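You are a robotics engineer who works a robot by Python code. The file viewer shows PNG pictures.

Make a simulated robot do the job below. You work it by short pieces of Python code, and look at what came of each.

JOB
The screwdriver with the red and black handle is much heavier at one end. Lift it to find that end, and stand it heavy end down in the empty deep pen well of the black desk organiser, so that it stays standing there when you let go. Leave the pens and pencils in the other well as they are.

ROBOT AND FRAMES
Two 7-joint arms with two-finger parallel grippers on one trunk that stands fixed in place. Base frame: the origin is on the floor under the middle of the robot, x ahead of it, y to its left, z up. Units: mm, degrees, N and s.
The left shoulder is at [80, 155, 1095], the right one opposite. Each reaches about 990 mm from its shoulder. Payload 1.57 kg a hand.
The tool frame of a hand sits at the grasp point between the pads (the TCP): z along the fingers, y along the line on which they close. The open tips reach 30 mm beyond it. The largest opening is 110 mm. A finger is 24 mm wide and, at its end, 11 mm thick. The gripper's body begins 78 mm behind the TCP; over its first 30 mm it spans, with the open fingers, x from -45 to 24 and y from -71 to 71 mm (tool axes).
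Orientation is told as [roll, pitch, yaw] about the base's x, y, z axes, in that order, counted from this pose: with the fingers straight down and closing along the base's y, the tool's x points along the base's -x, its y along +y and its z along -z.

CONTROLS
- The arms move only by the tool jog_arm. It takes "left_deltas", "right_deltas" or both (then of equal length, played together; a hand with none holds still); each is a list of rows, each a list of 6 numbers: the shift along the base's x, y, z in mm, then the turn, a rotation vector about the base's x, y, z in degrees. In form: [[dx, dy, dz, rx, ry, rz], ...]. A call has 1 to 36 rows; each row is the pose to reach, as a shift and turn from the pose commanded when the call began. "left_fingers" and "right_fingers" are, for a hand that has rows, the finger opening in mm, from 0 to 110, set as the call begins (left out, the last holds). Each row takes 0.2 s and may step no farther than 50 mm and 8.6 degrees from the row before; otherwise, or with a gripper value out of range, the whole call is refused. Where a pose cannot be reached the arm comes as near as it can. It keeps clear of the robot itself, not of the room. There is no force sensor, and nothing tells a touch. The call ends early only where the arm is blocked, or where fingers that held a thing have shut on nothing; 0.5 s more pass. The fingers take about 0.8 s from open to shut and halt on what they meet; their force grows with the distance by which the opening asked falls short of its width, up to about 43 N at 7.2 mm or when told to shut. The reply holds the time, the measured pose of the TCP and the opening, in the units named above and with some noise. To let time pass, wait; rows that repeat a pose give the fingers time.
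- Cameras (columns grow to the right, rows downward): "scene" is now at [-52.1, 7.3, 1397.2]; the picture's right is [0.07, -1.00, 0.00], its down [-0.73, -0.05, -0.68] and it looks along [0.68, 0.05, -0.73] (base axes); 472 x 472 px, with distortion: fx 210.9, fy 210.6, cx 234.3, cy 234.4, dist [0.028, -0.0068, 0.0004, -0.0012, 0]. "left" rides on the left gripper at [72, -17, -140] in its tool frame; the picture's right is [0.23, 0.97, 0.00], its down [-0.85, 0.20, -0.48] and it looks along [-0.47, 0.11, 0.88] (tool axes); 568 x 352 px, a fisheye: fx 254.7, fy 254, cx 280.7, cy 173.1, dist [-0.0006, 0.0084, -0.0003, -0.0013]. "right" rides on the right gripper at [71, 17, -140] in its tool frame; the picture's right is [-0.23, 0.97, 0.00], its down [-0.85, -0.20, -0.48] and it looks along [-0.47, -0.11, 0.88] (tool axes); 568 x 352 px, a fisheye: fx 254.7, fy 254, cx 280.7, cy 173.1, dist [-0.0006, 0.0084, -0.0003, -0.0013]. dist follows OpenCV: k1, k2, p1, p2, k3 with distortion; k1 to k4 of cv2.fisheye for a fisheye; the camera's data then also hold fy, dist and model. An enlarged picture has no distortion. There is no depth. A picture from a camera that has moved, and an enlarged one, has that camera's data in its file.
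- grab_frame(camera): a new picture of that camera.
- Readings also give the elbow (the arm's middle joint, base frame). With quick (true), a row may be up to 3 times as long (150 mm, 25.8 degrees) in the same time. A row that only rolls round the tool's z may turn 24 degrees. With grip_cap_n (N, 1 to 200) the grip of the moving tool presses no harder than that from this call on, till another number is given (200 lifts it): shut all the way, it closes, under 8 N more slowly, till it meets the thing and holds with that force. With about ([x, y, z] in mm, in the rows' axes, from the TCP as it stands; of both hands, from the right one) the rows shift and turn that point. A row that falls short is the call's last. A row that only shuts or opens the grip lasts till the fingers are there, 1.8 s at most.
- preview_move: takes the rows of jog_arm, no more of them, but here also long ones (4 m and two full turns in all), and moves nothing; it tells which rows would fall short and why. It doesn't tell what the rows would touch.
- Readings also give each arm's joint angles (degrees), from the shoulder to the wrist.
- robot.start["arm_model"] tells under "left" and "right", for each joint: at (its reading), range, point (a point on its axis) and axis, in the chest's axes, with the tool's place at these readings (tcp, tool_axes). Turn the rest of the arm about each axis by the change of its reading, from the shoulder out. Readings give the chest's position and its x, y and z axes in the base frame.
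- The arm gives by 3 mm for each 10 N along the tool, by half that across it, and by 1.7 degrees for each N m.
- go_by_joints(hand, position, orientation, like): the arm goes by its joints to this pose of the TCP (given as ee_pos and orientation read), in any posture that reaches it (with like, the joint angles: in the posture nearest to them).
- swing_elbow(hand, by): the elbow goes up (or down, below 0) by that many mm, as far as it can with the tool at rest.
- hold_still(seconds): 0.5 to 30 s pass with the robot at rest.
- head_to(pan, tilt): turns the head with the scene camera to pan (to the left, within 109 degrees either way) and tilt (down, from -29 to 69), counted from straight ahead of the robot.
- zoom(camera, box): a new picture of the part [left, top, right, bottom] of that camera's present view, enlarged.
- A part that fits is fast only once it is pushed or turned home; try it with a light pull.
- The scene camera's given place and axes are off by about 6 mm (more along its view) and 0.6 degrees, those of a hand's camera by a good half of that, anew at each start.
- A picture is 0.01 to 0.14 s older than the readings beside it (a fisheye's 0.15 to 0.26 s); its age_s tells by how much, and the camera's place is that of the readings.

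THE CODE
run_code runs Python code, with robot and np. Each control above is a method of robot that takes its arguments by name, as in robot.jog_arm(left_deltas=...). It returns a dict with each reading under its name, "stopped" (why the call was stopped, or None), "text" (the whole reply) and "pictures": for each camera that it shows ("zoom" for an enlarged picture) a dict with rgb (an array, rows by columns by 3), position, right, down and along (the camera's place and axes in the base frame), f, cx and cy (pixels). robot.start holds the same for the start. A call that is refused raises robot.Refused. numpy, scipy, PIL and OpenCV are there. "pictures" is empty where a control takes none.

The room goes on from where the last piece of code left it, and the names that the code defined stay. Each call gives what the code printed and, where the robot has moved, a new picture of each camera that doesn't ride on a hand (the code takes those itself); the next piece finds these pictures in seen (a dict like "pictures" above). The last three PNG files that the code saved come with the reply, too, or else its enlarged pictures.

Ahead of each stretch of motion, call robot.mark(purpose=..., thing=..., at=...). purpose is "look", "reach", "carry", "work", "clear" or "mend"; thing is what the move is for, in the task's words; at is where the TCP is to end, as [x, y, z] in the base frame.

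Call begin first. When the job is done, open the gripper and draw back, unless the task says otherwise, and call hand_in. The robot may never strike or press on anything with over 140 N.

Request:
begin()

```text
The code runs in /workdir/runs/start0.
clock: 0.0
left_ee_pos: [392.8, 634.7, 1019.7]
left_orientation: [-0.1, 0.2, 0.0]
left_grip_width: 109.9
left_joint angles: [24.9, 32.0, -45.7, 86.2, 20.8, 63.0, -72.6]
left_elbow: [280.5, 328.1, 1391.7]
right_ee_pos: [550.4, -103.0, 967.2]
right_orientation: [-0.1, 0.2, 0.1]
right_grip_width: 110.2
right_joint angles: [-8.1, 26.1, 0.4, 110.7, -13.1, 45.2, 18.0]
right_elbow: [284.5, -179.4, 1429.4]
chest position: [84.0, 0.5, 1094.5]
chest axes: [[1.0, -0.0002, -0.0031], [0.0002, 1.0, -0.0011], [0.0031, 0.0011, 1.0]]
head pan, tilt: [3.9, 46.8]
at 0 s; pictures: scene
```

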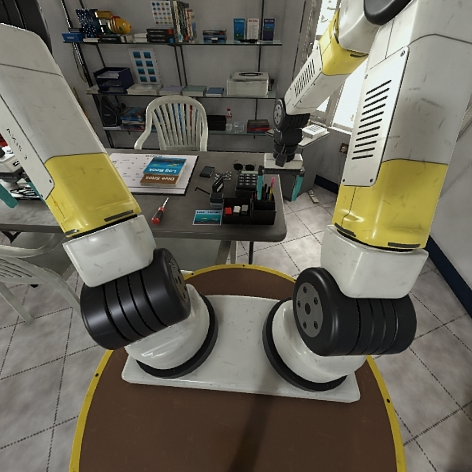

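```python
from PIL import Image
import cv2
print(robot.start.keys())
print(robot.start['arm_model'])
def sv(p,name,s=1):
    im=Image.fromarray(p['rgb'])
    if s!=1: im=im.resize((int(im.width*s),int(im.height*s)),Image.LANCZOS)
    im.save(name)
z1=robot.zoom(camera='scene',box=[130,130,310,250])
print({k:(v if k!='rgb' else v.shape) for k,v in z1['pictures']['zoom'].items()})
sv(z1['pictures']['zoom'],'z1.png',2)
r=robot.grab_frame(camera='right'); R0=r['pictures']['right']; sv(R0,'r.png',2)
print({k:(v if k!='rgb' else v.shape) for k,v in R0.items()})
l=robot.grab_frame(camera='left'); L0=l['pictures']['left'];sv(L0,'l.png',2)
```

```text
dict_keys(['stopped', 'text', 'clock', 'left_ee_pos', 'left_orientation', 'left_grip_width', 'left_joint angles', 'left_elbow', 'right_ee_pos', 'right_orientation', 'right_grip_width', 'right_joint angles', 'right_elbow', 'chest position', 'chest axes', 'head pan, tilt', 'pictures', 'arm_model'])
{'left': {'at': [24.9, 32.0, -45.68, 86.18, 20.77, 62.96, -72.58], 'range': [[-129.0, 129.0], [-84.0, 118.0], [-147.0, 147.0], [2.0, 147.0], [-164.0, 164.0], [-115.0, 115.0], [-172.0, 172.0]], 'point': [[-2.9, 130.1, -147.6], [-3.3, 153.8, 0.5], [52.9, 195.5, 95.1], [193.4, 324.8, 296.1], [241.1, 430.9, 278.0], [304.7, 632.1, 171.0], [305.1, 632.1, 101.0]], 'axis': [[-0.003, 0.1583, 0.9874], [-0.4206, 0.8956, -0.1448], [-0.4782, -0.3546, -0.8035], [-0.8455, 0.4334, 0.312], [-0.269, -0.8503, 0.4523], [-0.9541, 0.2994, -0.0046], [-0.0052, -0.0012, 1.0]], 'slides': [False, False, False, False, False, False, False], 'tcp': [306.0, 632.3, -72.0], 'tool_axes': [[-1.0, 0.0, -0.0052], [0.0, 1.0, 0.0012], [0.0052, 0.0012, -1.0]]}, 'right': {'at': [-8.13, 26.15, 0.43, 110.71, -13.13, 45.16, 17.97], 'range': [[-129.0, 129.0], [-84.0, 118.0], [-147.0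, 147.0], [2.0, 147.0], [-164.0, 164.0], [-115.0, 115.0], [-172.0, 172.0]], 'point': [[-2.9, -132.1, -147.9], [-3.3, -156.2, 0.2], [47.7, -165.9, 105.8], [200.9, -180.7, 336.3], [304.1, -156.5, 285.0], [464.5, -104.6, 119.1], [464.9, -104.5, 49.1]], 'axis': [[0.003, 0.1604, -0.987], [-0.142, 0.9771, 0.1583], [0.4335, -0.0824, 0.8974], [-0.1486, 0.9756, 0.1614], [0.6781, 0.2193, -0.7015], [-0.3082, 0.9513, -0.0005], [0.0051, 0.0011, -1.0]], 'slides': [False, False, False, False, False, False, False], 'tcp': [465.7, -104.3, -123.9], 'tool_axes': [[-1.0, 0.0003, -0.0051], [0.0003, 1.0, 0.0011], [0.0051, 0.0011, -1.0]]}}
{'position': array([ -52.1,    7.3, 1397.2]), 'right': array([ 6.850e-02, -9.977e-01,  9.000e-04]), 'down': array([-0.7294, -0.0506, -0.6823]), 'along': array([ 0.6807,  0.0461, -0.7311]), 'f': 556.4, 'cx': 272.7, 'cy': 352.4, 'age_s': 0.033, 'rgb': (472, 472, 3)}
{'position': array([ 480.7,  -85.1, 1107.4]), 'right': array([ 0.2259,  0.9741, -0.0013]), 'down': array([ 0.8562, -0.1979,  0.4771]), 'along': array([ 0.4645, -0.1089, -0.8789]), 'f': 254.7, 'cx': 280.7, 'cy': 173.1, 'fy': 254.0, 'dist': array([-0.0006,  0.0084, -0.0003, -0.0013]), 'model': 'fisheye', 'age_s': 0.182, 'rgb': (352, 568, 3)}
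at 0 s; pictures: z1.png, r.png, l.png
```

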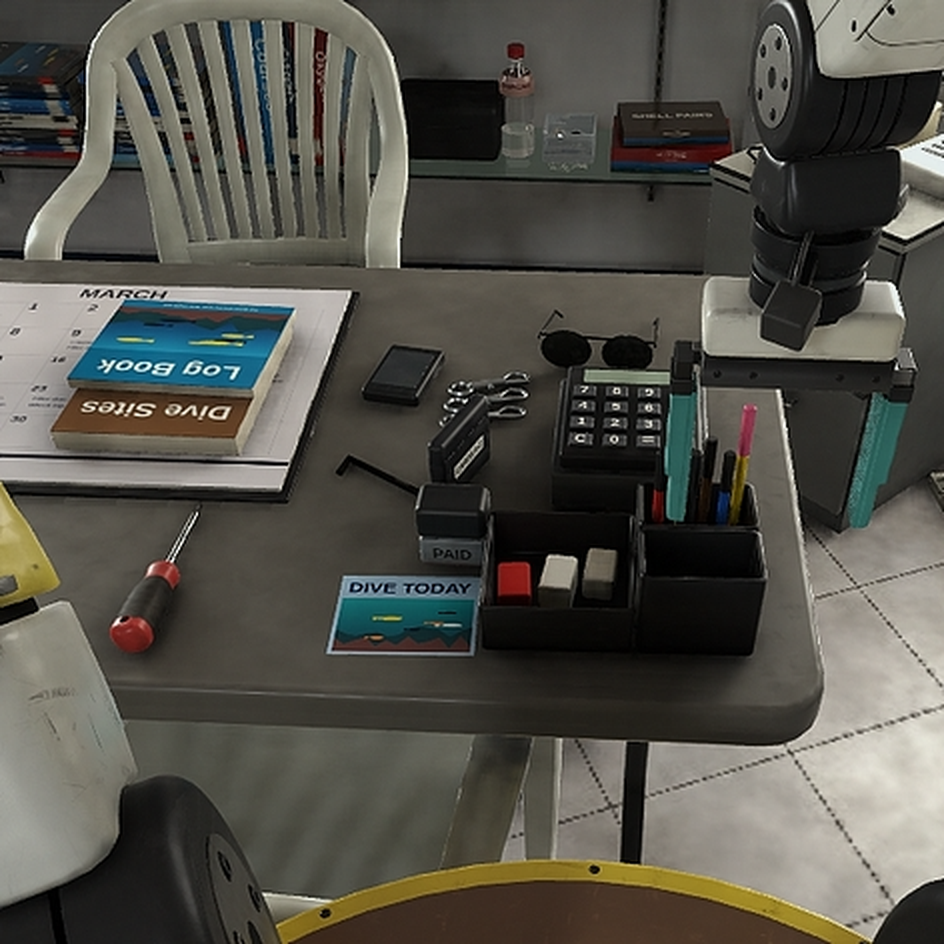

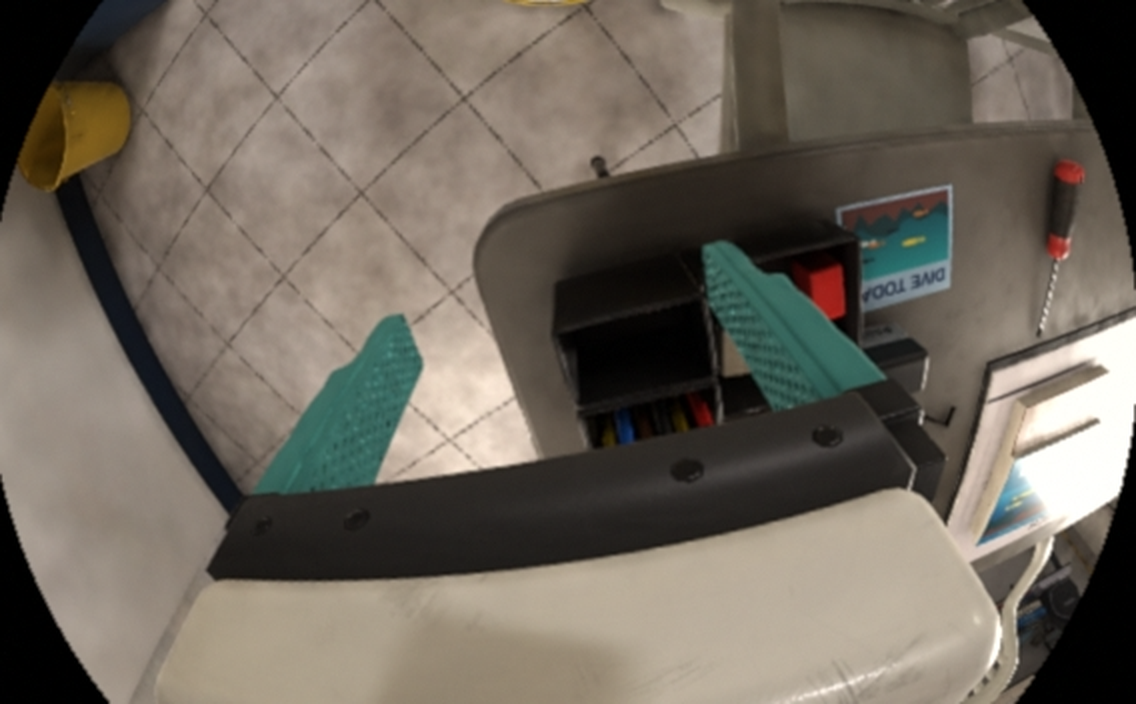

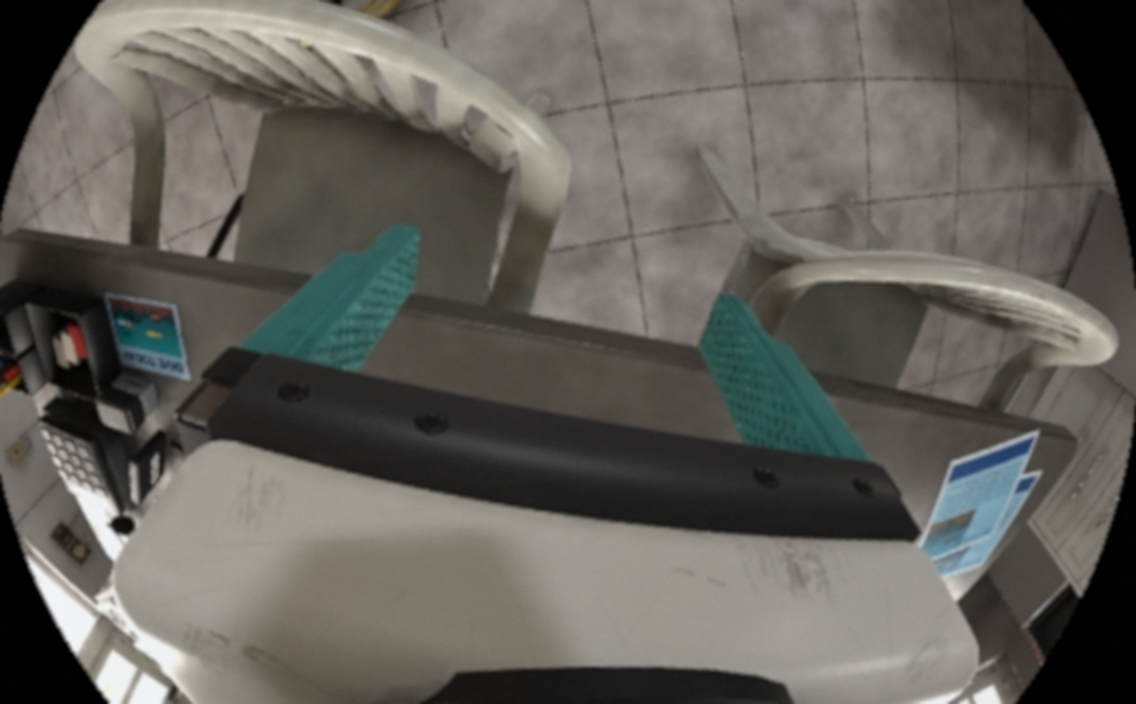

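```python
zs=robot.zoom(camera='scene',box=[135,185,185,235])['pictures']['zoom']; sv(zs,'zs.png',2)
zo=robot.zoom(camera='scene',box=[215,165,285,235])['pictures']['zoom']; sv(zo,'zo.png',2)
zr=robot.zoom(camera='right',box=[470,65,568,180])['pictures']['zoom']; sv(zr,'zr.png',2)
for z in (zs,zo,zr): print({k:(v if k!='rgb' else v.shape) for k,v in z.items()})
```

```text
{'position': array([ -52.1,    7.3, 1397.2]), 'right': array([ 6.850e-02, -9.977e-01,  9.000e-04]), 'down': array([-0.7294, -0.0506, -0.6823]), 'along': array([ 0.6807,  0.0461, -0.7311]), 'f': 1992.1, 'cx': 933.1, 'cy': 465.9, 'age_s': 0.033, 'rgb': (472, 472, 3)}
{'position': array([ -52.1,    7.3, 1397.2]), 'right': array([ 6.850e-02, -9.977e-01,  9.000e-04]), 'down': array([-0.7294, -0.0506, -0.6823]), 'along': array([ 0.6807,  0.0461, -0.7311]), 'f': 1422.6, 'cx': 130.0, 'cy': 467.6, 'age_s': 0.033, 'rgb': (472, 472, 3)}
{'position': array([ 480.7,  -85.1, 1107.4]), 'right': array([ 0.2259,  0.9741, -0.0013]), 'down': array([ 0.8562, -0.1979,  0.4771]), 'along': array([ 0.4645, -0.1089, -0.8789]), 'f': 258.9, 'cx': 12.7, 'cy': 555.0, 'age_s': 0.182, 'rgb': (568, 568, 3)}
at 0 s; pictures: zs.png, zo.png, zr.png
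```

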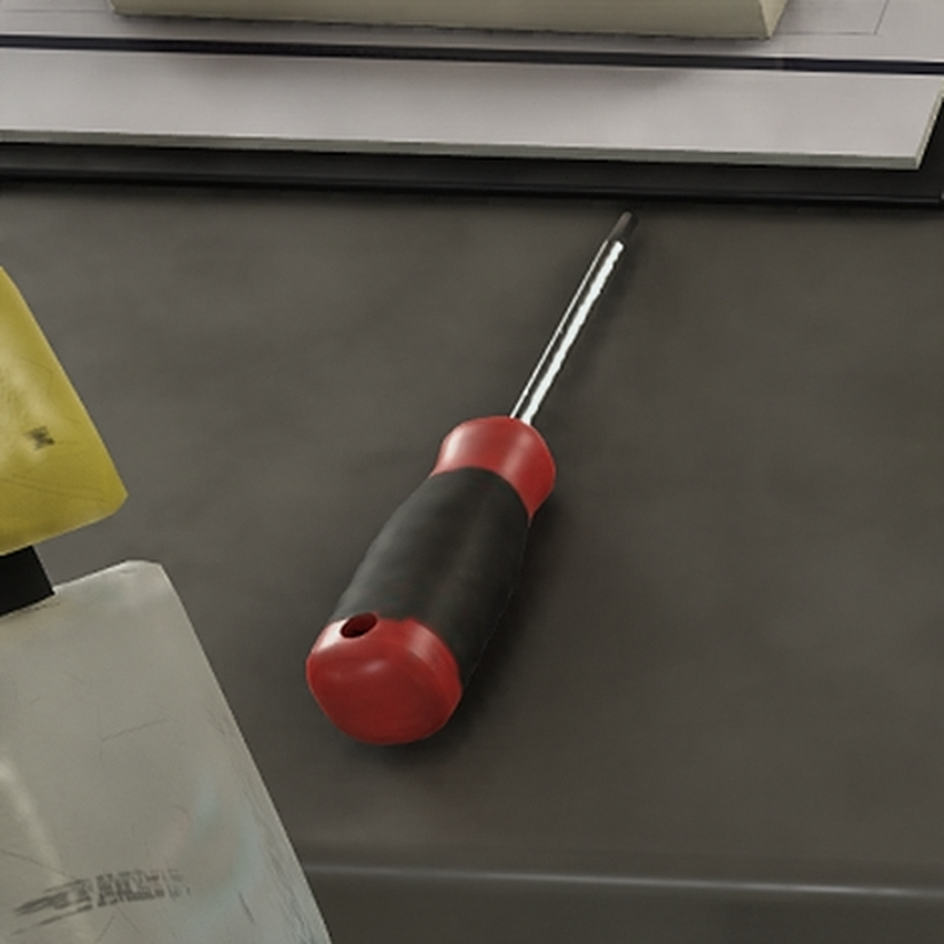

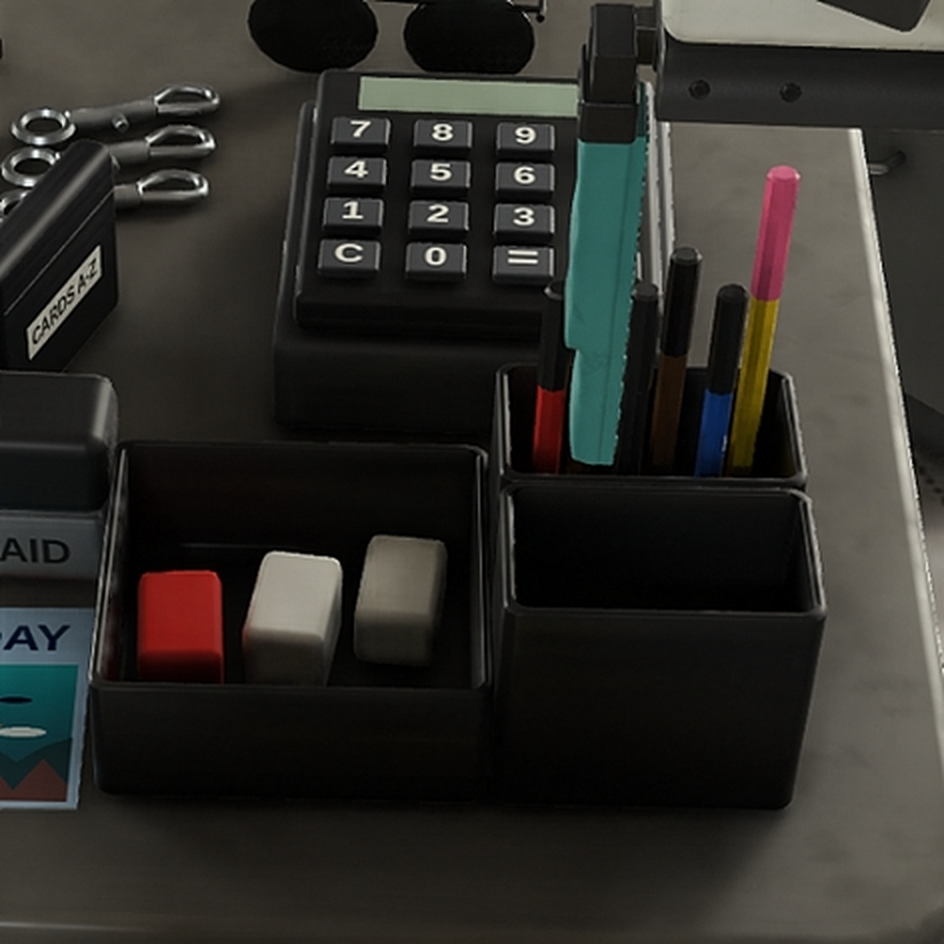

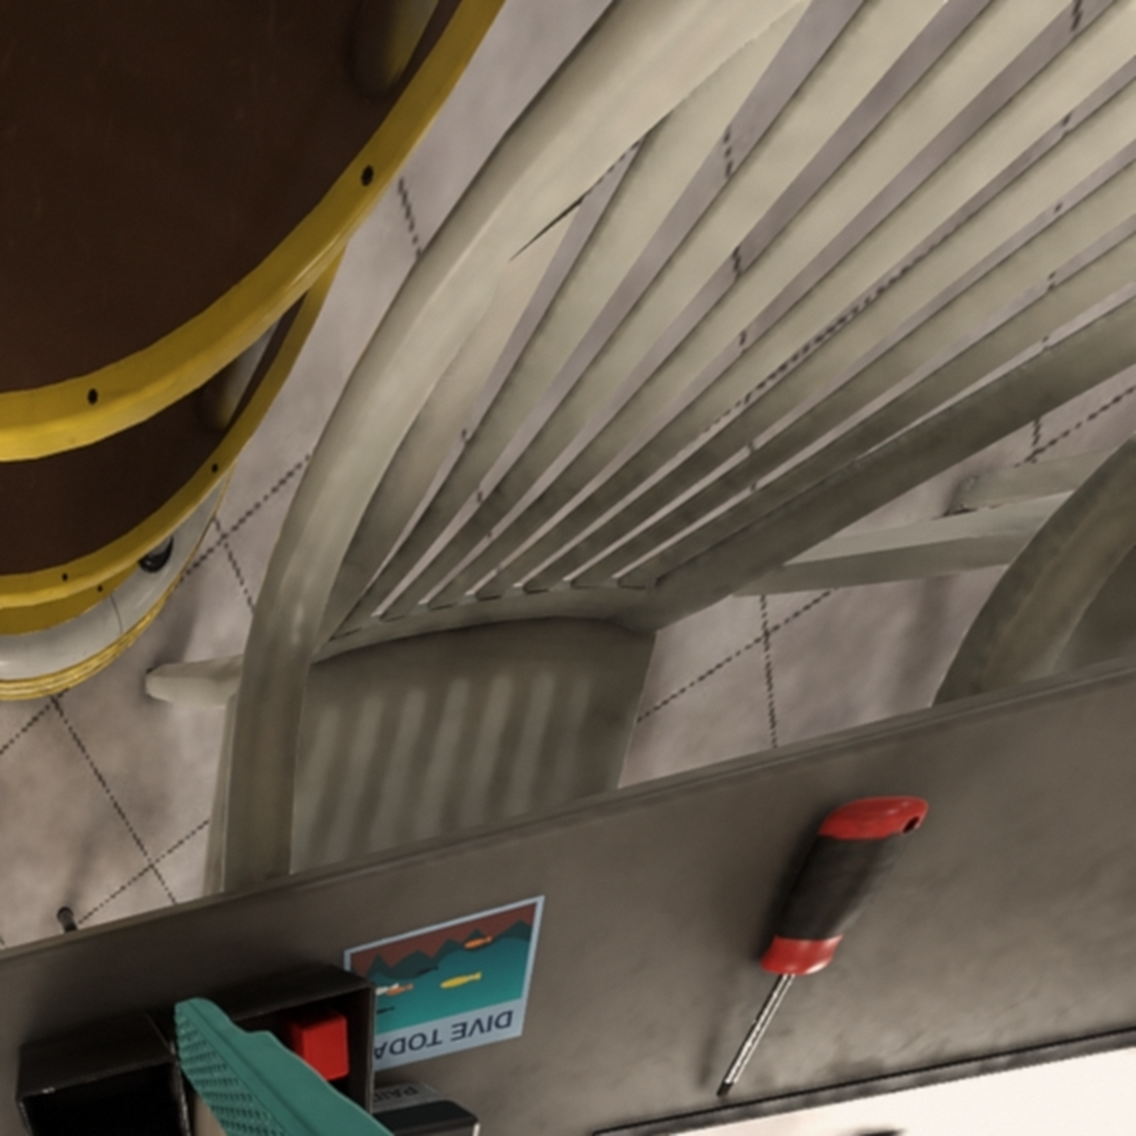

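```python
def ray(p,u,v):
    if p.get('model')=='fisheye':
        K=np.array([[p['f'],0,p['cx']],[0,p['fy'],p['cy']],[0,0,1]])
        x,y=cv2.fisheye.undistortPoints(np.array([[[u,v]]],float),K,np.array(p['dist'],float))[0,0]
    elif 'dist' in p:
        K=np.array([[p['f'],0,p['cx']],[0,p['fy'],p['cy']],[0,0,1]])
        x,y=cv2.undistortPoints(np.array([[[u,v]]],float),K,np.array(p['dist'],float))[0,0]
    else:
        x=(u-p['cx'])/p['f']; y=(v-p['cy'])/p['f']
    d=x*np.array(p['right'])+y*np.array(p['down'])+np.array(p['along'])
    return np.array(p['position'],float),d/np.linalg.norm(d)
def r2(p,u,v,s=2): return ray(p,(u+.5)/s-.5,(v+.5)/s-.5)
def tri(*rs):
    A=np.zeros((3,3));b=np.zeros(3)
    for o,d in rs:
        M=np.eye(3)-np.outer(d,d);A+=M;b+=M@o
    X=np.linalg.solve(A,b)
    return X.round(1),[round(float(np.linalg.norm(np.cross(X-o,d))),1) for o,d in rs]
def onz(r,z):
    o,d=r; return (o+d*(z-o[2])/d[2]).round(1)
def proj(p,X):
    X=np.atleast_2d(np.array(X,float))-p['position']
    C=np.stack([X@p['right'],X@p['down'],X@p['along']],1)
    if p.get('model')=='fisheye':
        K=np.array([[p['f'],0,p['cx']],[0,p['fy'],p['cy']],[0,0,1]])
        return cv2.fisheye.projectPoints(C[None],np.zeros(3),np.zeros(3),K,np.array(p['dist'],float))[0][0]
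    if 'dist' in p:
        K=np.array([[p['f'],0,p['cx']],[0,p['fy'],p['cy']],[0,0,1]])
        return cv2.projectPoints(C,np.zeros(3),np.zeros(3),K,np.array(p['dist'],float))[0][:,0]
    return np.stack([C[:,0]/C[:,2]*p['f']+p['cx'],C[:,1]/C[:,2]*p['f']+p['cy']],1)
Z1=z1['pictures']['zoom']
print('tip',tri(r2(zs,629,214),r2(zr,722,1093)))
print('shaft base',tri(r2(zs,516,428),r2(zr,790,972)))
print('card near-left',tri(r2(Z1,327,654),r2(zr,544,896)))
print('card far-left',tri(r2(Z1,343,575),r2(zr,524,1035)))
print('card near-right',tri(r2(zo,77,808),r2(zr,345,949)))
zr2=robot.zoom(camera='right',box=[260,90,440,240])['pictures']['zoom']; 
print({k:(v if k!='rgb' else v.shape) for k,v in zr2.items()})
def svg(p,name,s=2,g=0.55):
    im=Image.fromarray((255*(p['rgb']/255.)**g).astype(np.uint8)); im=im.resize((int(im.width*s),int(im.height*s)),Image.LANCZOS); im.save(name)
svg(zr2,'zr2.png'); svg(zo,'zo.png')
```

```text
tip (array([770.7, 386.9, 760.3]), [3.4, 3.4])
shaft base (array([675.9, 386.2, 766.9]), [3.3, 3.3])
card near-left (array([593.5, 231.7, 750. ]), [2.2, 2.2])
card far-left (array([690.4, 237. , 753.1]), [2.1, 2.1])
card near-right (array([598.7, 109. , 751.7]), [2.7, 2.7])
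{'position': array([ 480.7,  -85.1, 1107.4]), 'right': array([ 0.2259,  0.9741, -0.0013]), 'down': array([ 0.8562, -0.1979,  0.4771]), 'along': array([ 0.4645, -0.1089, -0.8789]), 'f': 677.7, 'cx': 57.1, 'cy': 311.4, 'age_s': 0.182, 'rgb': (568, 568, 3)}
at 0 s; pictures: zr2.png, zo.png
```

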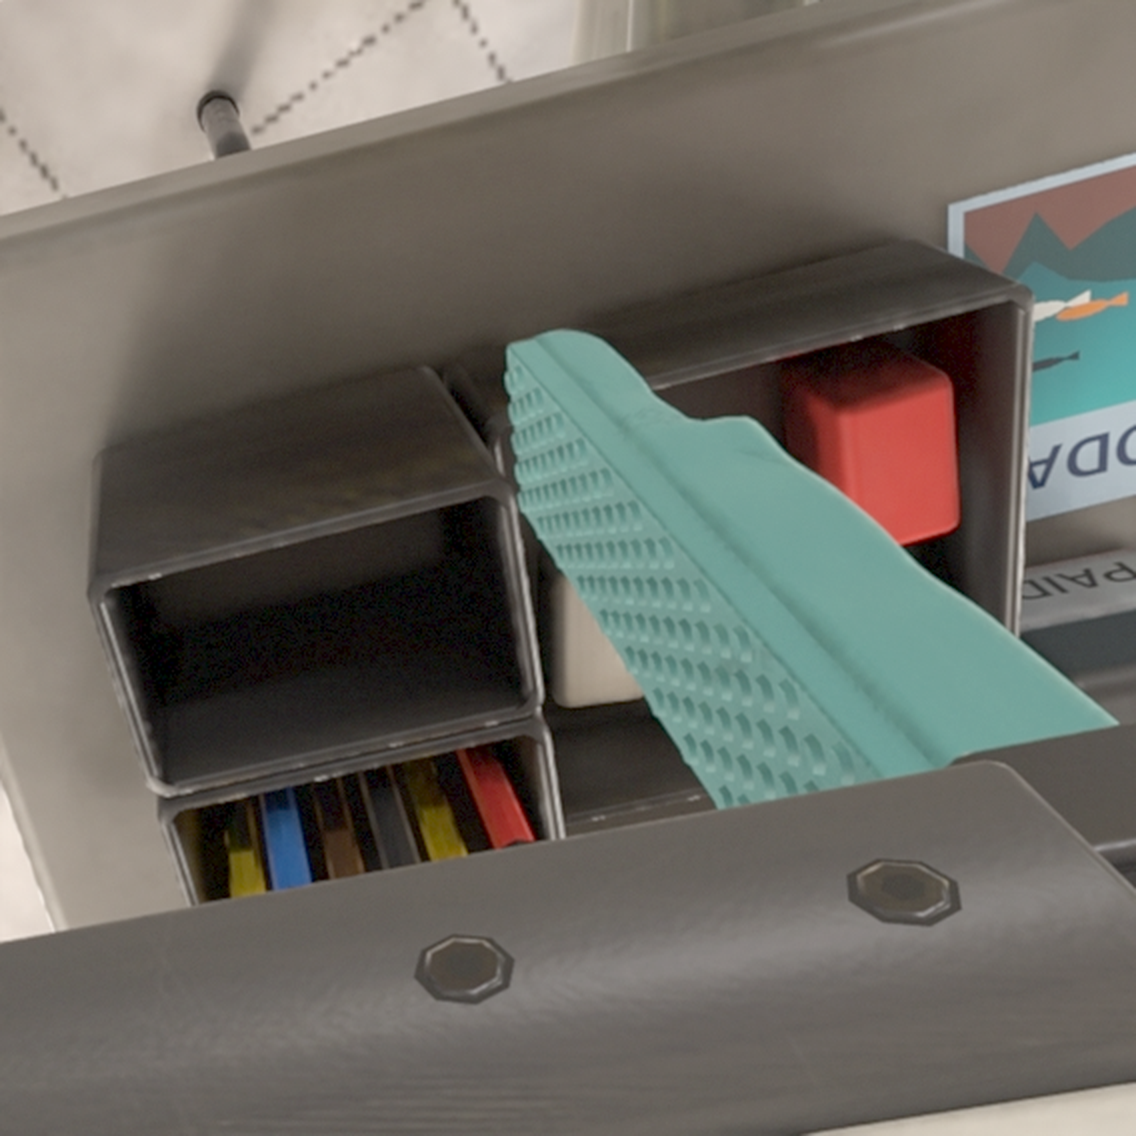

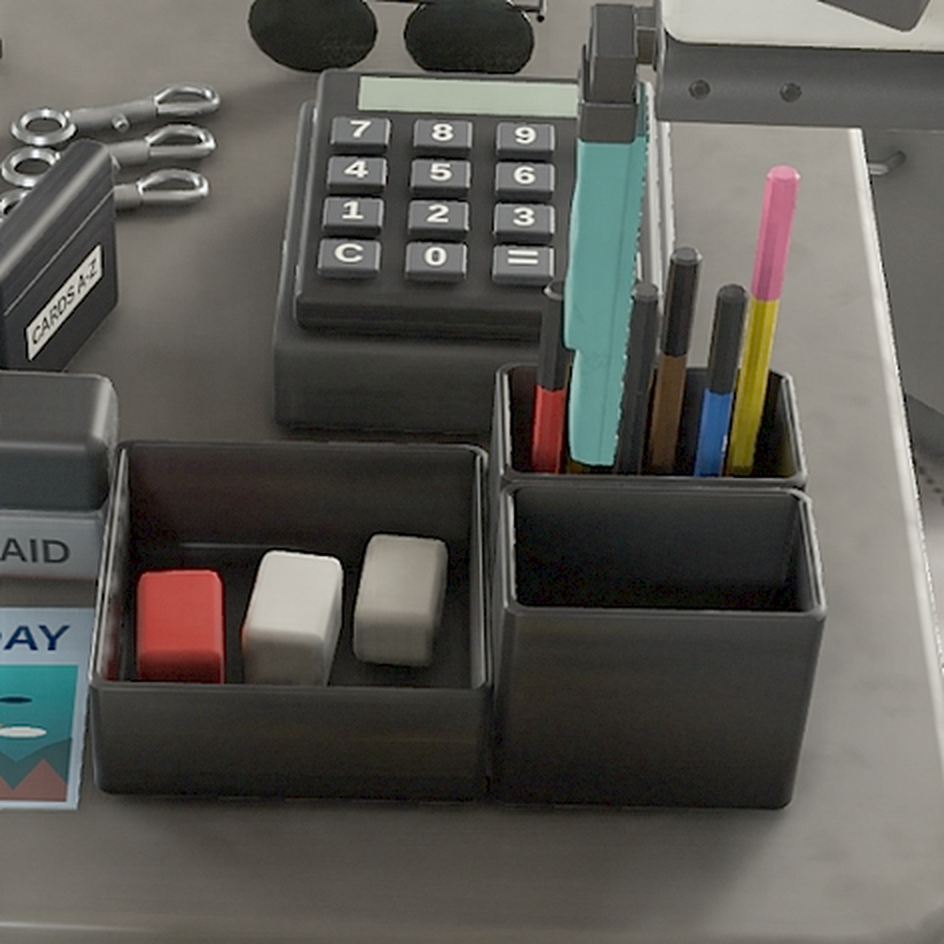

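```python
print('near-right top',tri(r2(zo,823,616),r2(zr2,95,590)))
print('near-left top',tri(r2(zo,505,611),r2(zr2,508,483)))
print('far-left top',tri(r2(zo,502,485),r2(zr2,541,708)))
print('far-right top',tri(r2(zo,805,489),r2(zr2,158,793)))
print('near-right bottom',tri(r2(zo,791,808),r2(zr2,97,452)))
print('near-left bottom',tri(r2(zo,496,802),r2(zr2,432,366)))
print('tray nl top',tri(r2(zo,91,683),r2(zr2,1029,290)))
print('tray nl bot',tri(r2(zo,100,792),r2(zr2,908,238)))
# handle
for nm,(u,v) in dict(end=(380,692),capbase=(387,668),collar=(497,468)).items():
    print(nm,onz(r2(zs,u,v),768))
print('end',tri(r2(zs,375,695),r2(zr,880,803)))
# table edge
print(onz(r2(Z1,200,688),750),onz(r2(Z1,700,698),750))
print('pen tops', [onz(r2(zo,783,170),z) for z in (900,920,940)])
za=robot.zoom(camera='scene',box=[60,180,260,330])['pictures']['zoom']; sv(za,'za.png',2)
zl=robot.zoom(camera='left',box=[20,0,330,200])['pictures']['zoom']; sv(zl,'zl.png',2)
```

```text
near-right top (array([ 616. , -119.7,  834. ]), [1.7, 1.7])
near-left top (array([613.7, -24.5, 830.6]), [2.8, 2.8])
far-left top (array([673.8, -22.6, 831.5]), [2.6, 2.6])
far-right top (array([ 670.3, -116.9,  839.5]), [1.8, 1.8])
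near-right bottom (array([ 613.3, -120.1,  755.5]), [1.2, 1.2])
near-left bottom (array([611.2, -25.9, 752.8]), [2.0, 2.0])
tray nl top (array([609.2, 103.8, 796.5]), [2.7, 2.7])
tray nl bot (array([607.6, 101.5, 749.5]), [4.1, 4.1])
end [585.2 391.4 768. ]
capbase [593.1 392.4 768. ]
collar [664.2 388.5 768. ]
end (array([578.3, 388.2, 769.8]), [3.3, 3.3])
[550.2 327.9 750. ] [567.  -74.4 750. ]
pen tops [array([ 756. , -104.9,  900. ]), array([ 723.5, -100.4,  920. ]), array([691. , -95.9, 940. ])]
at 0 s; pictures: za.png, zl.png
```

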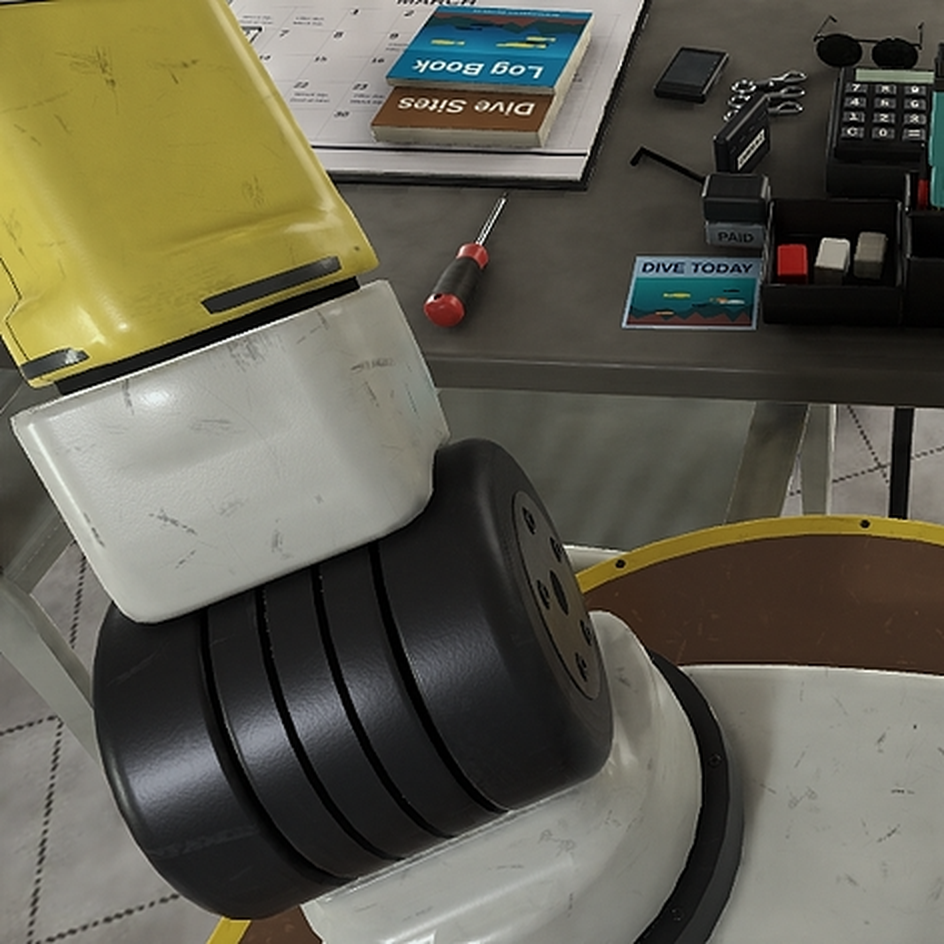

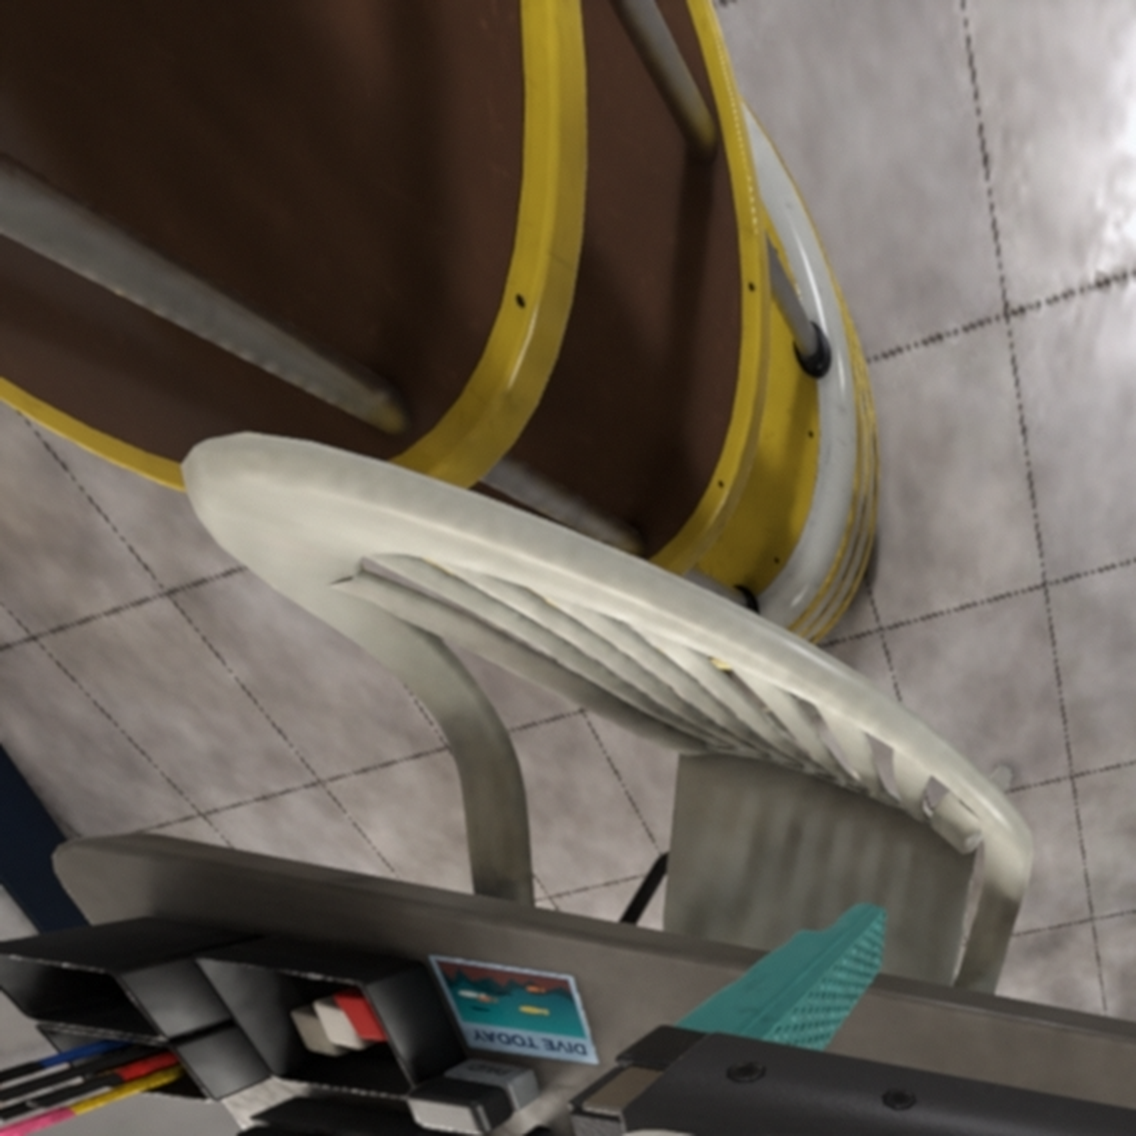

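```python
from scipy.spatial.transform import Rotation as Rot, Slerp
R00=np.diag([-1.,1,-1])
def Rof(rpy): return Rot.from_euler('xyz',rpy,degrees=True)
def toolR(rpy): return Rof(rpy).as_matrix()@R00
def row(p0,o0,p,o):
    return list(np.array(p,float)-p0)+list((Rof(o)*Rof(o0).inv()).as_rotvec(degrees=True))
rs=[robot.grab_frame(camera='left') for i in range(12)]
for k in ('left_ee_pos','left_orientation','left_joint angles'):
    a=np.array([r[k] for r in rs]); print(k,a.mean(0).round(2),a.std(0).round(3))
print(rs[-1]['clock'])
p0=np.array(robot.start['left_ee_pos']);o0=robot.start['left_orientation']
print(toolR([0,15,0])[:,2])
wps=[([690,388,870],[0,15,0]),([672,388,785],[0,15,0]),([672,388,830],[0,15,0]),([630,200,960],[0,-25,-10]),([630,-71,970],[0,-60,-15]),([630,-71,853],[0,-60,-15])]
r=robot.preview_move(left_deltas=[row(p0,o0,*w) for w in wps]); print(r['text'])
```

```text
Traceback (most recent call last):
  File "code5", line 10, in <module>
    a=np.array([r[k] for r in rs]); print(k,a.mean(0).round(2),a.std(0).round(3))
                ~^^^
KeyError: 'left_ee_pos'
at 0 s; pictures: none, as the robot has not moved
```

```python
print(rs[-1].keys(), rs[-1]['text'])
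p0=np.array(robot.start['left_ee_pos']);o0=robot.start['left_orientation']
print(toolR([0,15,0])[:,2])
wps=[([690,388,870],[0,15,0]),([672,388,785],[0,15,0]),([672,388,830],[0,15,0]),([630,200,960],[0,-25,-10]),([630,-71,970],[0,-60,-15]),([630,-71,853],[0,-60,-15])]
r=robot.preview_move(left_deltas=[row(p0,o0,*w) for w in wps]); print(r['text'])
pr=np.array(robot.start['right_ee_pos']);orr=robot.start['right_orientation']
r=robot.preview_move(left_deltas=[row(p0,o0,*w) for w in wps],right_deltas=[[0]*6]*3+[[50,-230,0,0,0,0]]*3); print(r['text']); print(r.keys())
```

```text
dict_keys(['stopped', 'text', 'taken', 'pictures']) taken
[-0.25881905  0.         -0.96592583]
every row is in reach
every row is in reach
dict_keys(['stopped', 'text', 'every row is in reach', 'pictures'])
at 0 s; pictures: scene
```

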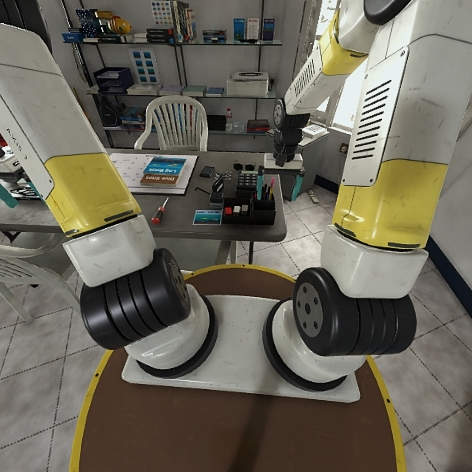

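```python
from scipy.interpolate import CubicSpline, PchipInterpolator
cmd={'left':(p0.copy(),np.array([0.,0,0])),'right':(pr.copy(),np.array([0.,0,0]))}
def path(hand,wps,n):
    p,o=cmd[hand]
    K=np.array([[0]*6]+[row(p,o,*w) for w in wps],float)
    d=np.diff(K,axis=0); L=np.r_[0,np.cumsum(np.sqrt((d[:,:3]**2).sum(1)+(4*d[:,3:]**2*4).sum(1)))]; L/=L[-1]
    f=PchipInterpolator(L,K,axis=0)
    t=np.arange(1,n+1)/n; s=t*t*(3-2*t)
    rows=f(s)
    st=np.diff(np.vstack([np.zeros(6),rows]),axis=0)
    print('max step',np.linalg.norm(st[:,:3],axis=1).max().round(1),np.linalg.norm(st[:,3:],axis=1).max().round(1))
    return rows.tolist()
def go(left=None,right=None,n=10,**kw):
    a={}
    if left: a['left_deltas']=path('left',left,n)
    if right: a['right_deltas']=path('right',right,n)
    r=robot.jog_arm(**a,**kw)
    if left: cmd['left']=(np.array(left[-1][0],float),np.array(left[-1][1],float))
    if right: cmd['right']=(np.array(right[-1][0],float),np.array(right[-1][1],float))
    print(r['stopped']); print(r['text'])
    return r
robot.mark(purpose='reach',thing='screwdriver with the red and black handle',at=[686,388,838])
r1=go(left=[([650,430,925],[0,12,0]),([686,388,838],[0,15,0])],n=16,left_fingers=60)
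La=robot.grab_frame(camera='left')['pictures']['left']; sv(La,'l.png',2)
zla=robot.zoom(camera='left',box=[180,20,400,240])['pictures']['zoom']; sv(zla,'zl.png',2)
zsa=robot.zoom(camera='scene',box=[120,160,195,235])['pictures']['zoom']; sv(zsa,'zs.png',2)
```

```text
max step 40.9 1.4
None
clock: 4.3
left_ee_pos: [684.7, 386.4, 837.7]
left_orientation: [0.0, 14.8, 0.2]
left_grip_width: 60.1
left_joint angles: [4.6, 69.8, -39.3, 50.2, 23.0, 77.8, -29.8]
left_elbow: [454.2, 228.4, 1193.1]
right_ee_pos: [550.6, -103.2, 967.1]
right_orientation: [-0.1, 0.2, 0.1]
right_grip_width: 110.2
right_joint angles: [-8.2, 26.1, 0.4, 110.8, -13.2, 45.2, 18.1]
right_elbow: [284.5, -179.4, 1429.4]
left joints allow a turn about the tool's z of: [160.0, -210.0]
chest position: [84.4, 0.1, 1094.0]
chest axes: [[1.0, 0.0, -0.0039], [0.0, 1.0, -0.0005], [0.0039, 0.0005, 1.0]]
head pan, tilt: [3.9, 46.8]
at 4 s; pictures: scene, l.png, zl.png, zs.png
```

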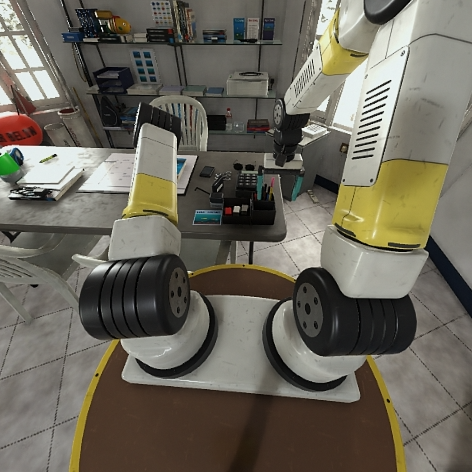

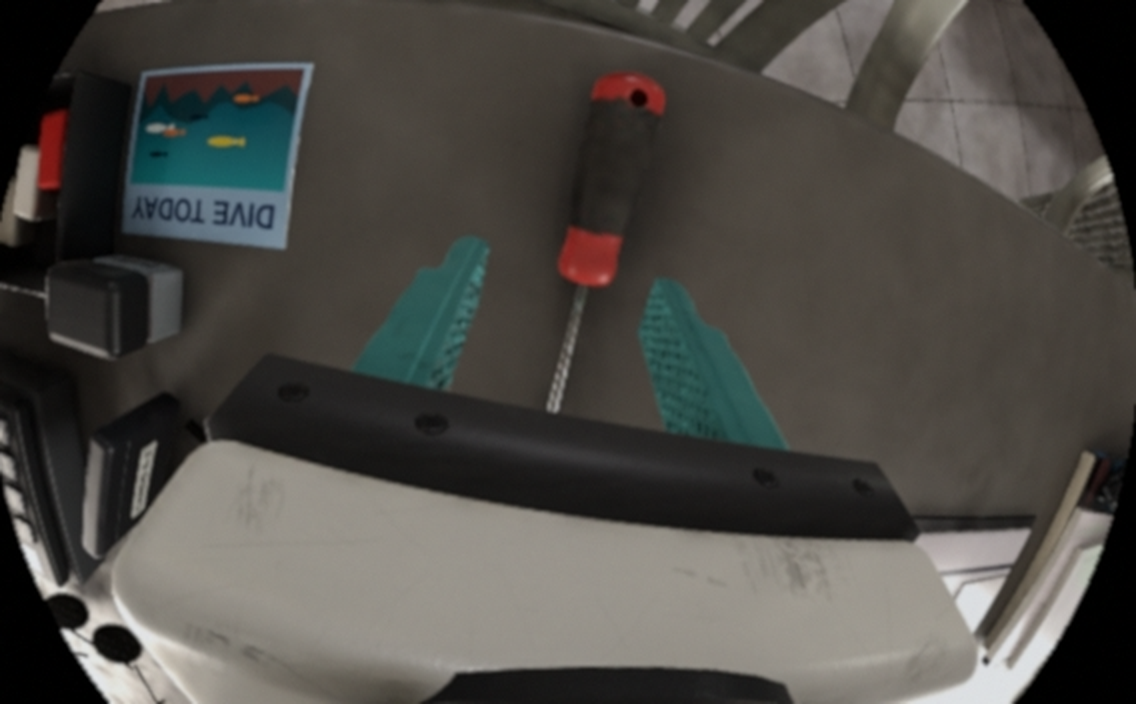

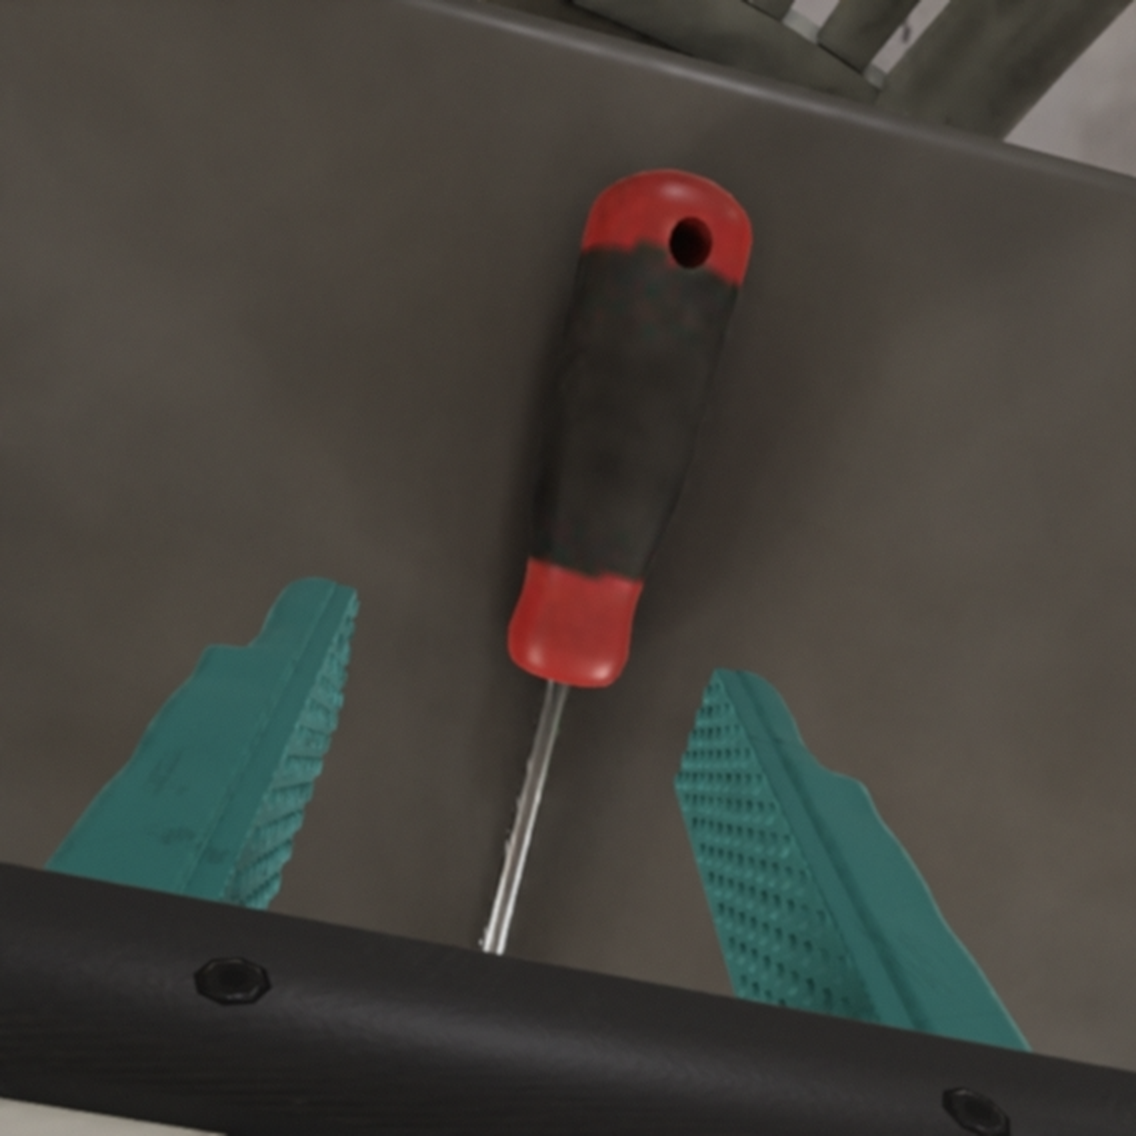

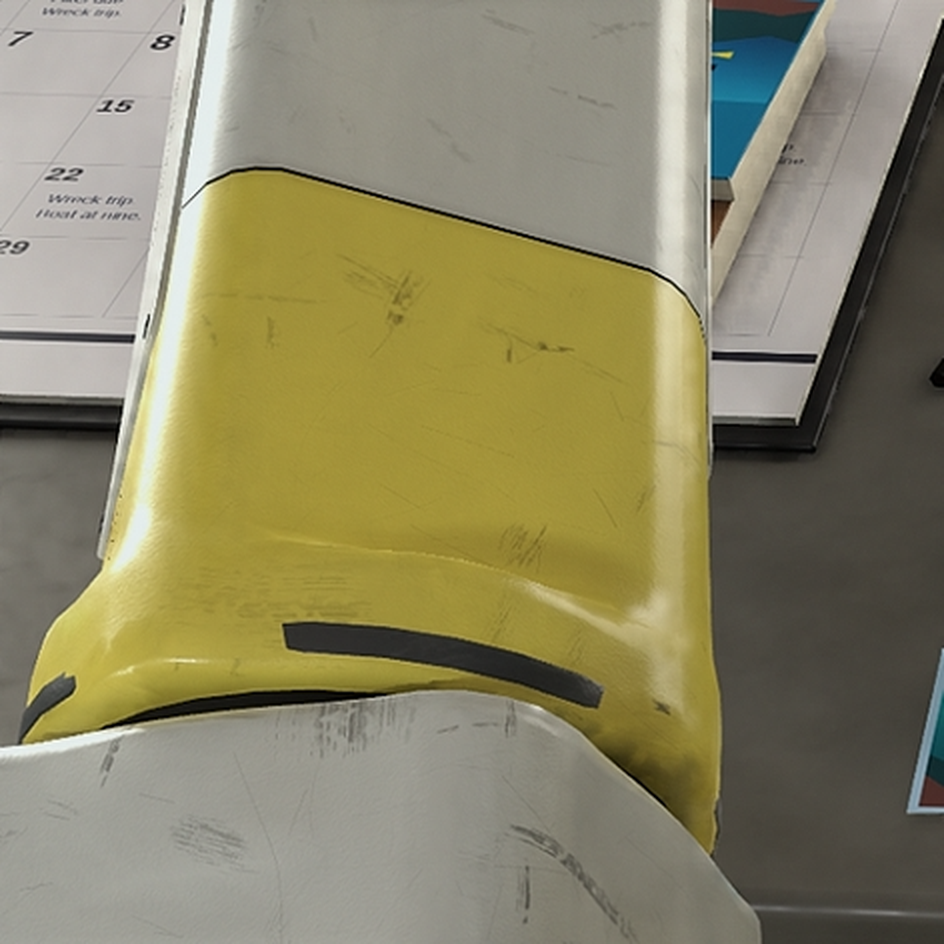

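```python
print('hole',tri(r2(zla,690,242),r2(zs,359,626),r2(zr,912,824)), tri(r2(zla,690,242),r2(zr,912,824)),tri(r2(zla,690,242),r2(zs,359,626)))
print('card nl',tri(r2(La,314,62),r2(zr,544,896)),tri(r2(La,314,62),r2(Z1,327,654)),tri(r2(La,314,62),r2(zl,577,976)))
print('card fl',tri(r2(La,287,249),r2(zr,524,1035)),tri(r2(La,287,249),r2(Z1,343,575)),tri(r2(La,287,249),r2(zl,599,1062)))
for z in (765,768):
  print(z)
  for nm,(a,b) in dict(cap=((586,228),(750,255)),mid=((545,420),(696,450)),neck=((528,565),(642,590)),collar=((509,638),(629,660)),shaft0=((549,682),(569,686)),shaft1=((483,948),(503,952))).items():
    A=onz(r2(zla,*a),z);B=onz(r2(zla,*b),z);print(nm,((A+B)/2).round(1),np.linalg.norm(A-B).round(1))
  print('end',onz(r2(zla,675,169),z))
Rt=toolR(r1['left_orientation']);P=np.array(r1['left_ee_pos'])
print(proj(zla,[P+Rt@np.array(v) for v in ([12,-30,30],[12,30,30],[-12,30,30],[0,0,15])])*2)
zr3=robot.zoom(camera='right',box=[490,75,560,175])['pictures']['zoom']; sv(zr3,'zr.png',2)
print({k:(v if k!='rgb' else v.shape) for k,v in zr3.items()})
Rb=robot.grab_frame(camera='right')['pictures']['right']; sv(Rb,'r.png',2)
```

```text
hole (array([591. , 397.7, 779. ]), [3.7, 3.6, 2.9]) (array([589.4, 401.3, 774.3]), [1.4, 1.4]) (array([591.6, 397.9, 782.1]), [3.1, 3.1])
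card nl (array([591.7, 236.5, 742.9]), [2.8, 2.8]) (array([592.9, 236.8, 749.5]), [4.4, 4.4]) (array([589.2, 238.2, 737.8]), [3.2, 3.2])
card fl (array([691.6, 243.5, 743.4]), [2.4, 2.4]) (array([691.8, 242.8, 749.3]), [5.2, 5.2]) (array([690.7, 241.3, 735.5]), [0.7, 0.7])
765
cap [586.3 399.1 765. ] 32.9
mid [623.4 398.8 765. ] 31.7
neck [652.6 398.5 765. ] 24.8
collar [667.8 398.7 765. ] 26.2
shaft0 [675.6 398.3 765. ] 4.4
shaft1 [737.9 397.6 765. ] 4.7
end [573.6 397.1 765. ]
768
cap [587.2 398.7 768. ] 32.5
mid [623.7 398.5 768. ] 31.3
neck [652.6 398.1 768. ] 24.4
collar [667.6 398.4 768. ] 25.9
shaft0 [675.2 397.9 768. ] 4.4
shaft1 [736.8 397.3 768. ] 4.6
end [574.7 396.7 768. ]
[[356.24906365 605.36274216]
 [700.51873187 681.89375141]
 [660.09339063 801.72666294]
 [515.47578839 744.22039469]]
{'position': array([ 481. ,  -85.2, 1107.2]), 'right': array([ 0.2259,  0.9741, -0.002 ]), 'down': array([ 0.8567, -0.1977,  0.4763]), 'along': array([ 0.4636, -0.1094, -0.8793]), 'f': 263.2, 'cx': 3.3, 'cy': 564.4, 'age_s': 0.182, 'rgb': (568, 568, 3)}
at 4 s; pictures: zr.png, r.png
```

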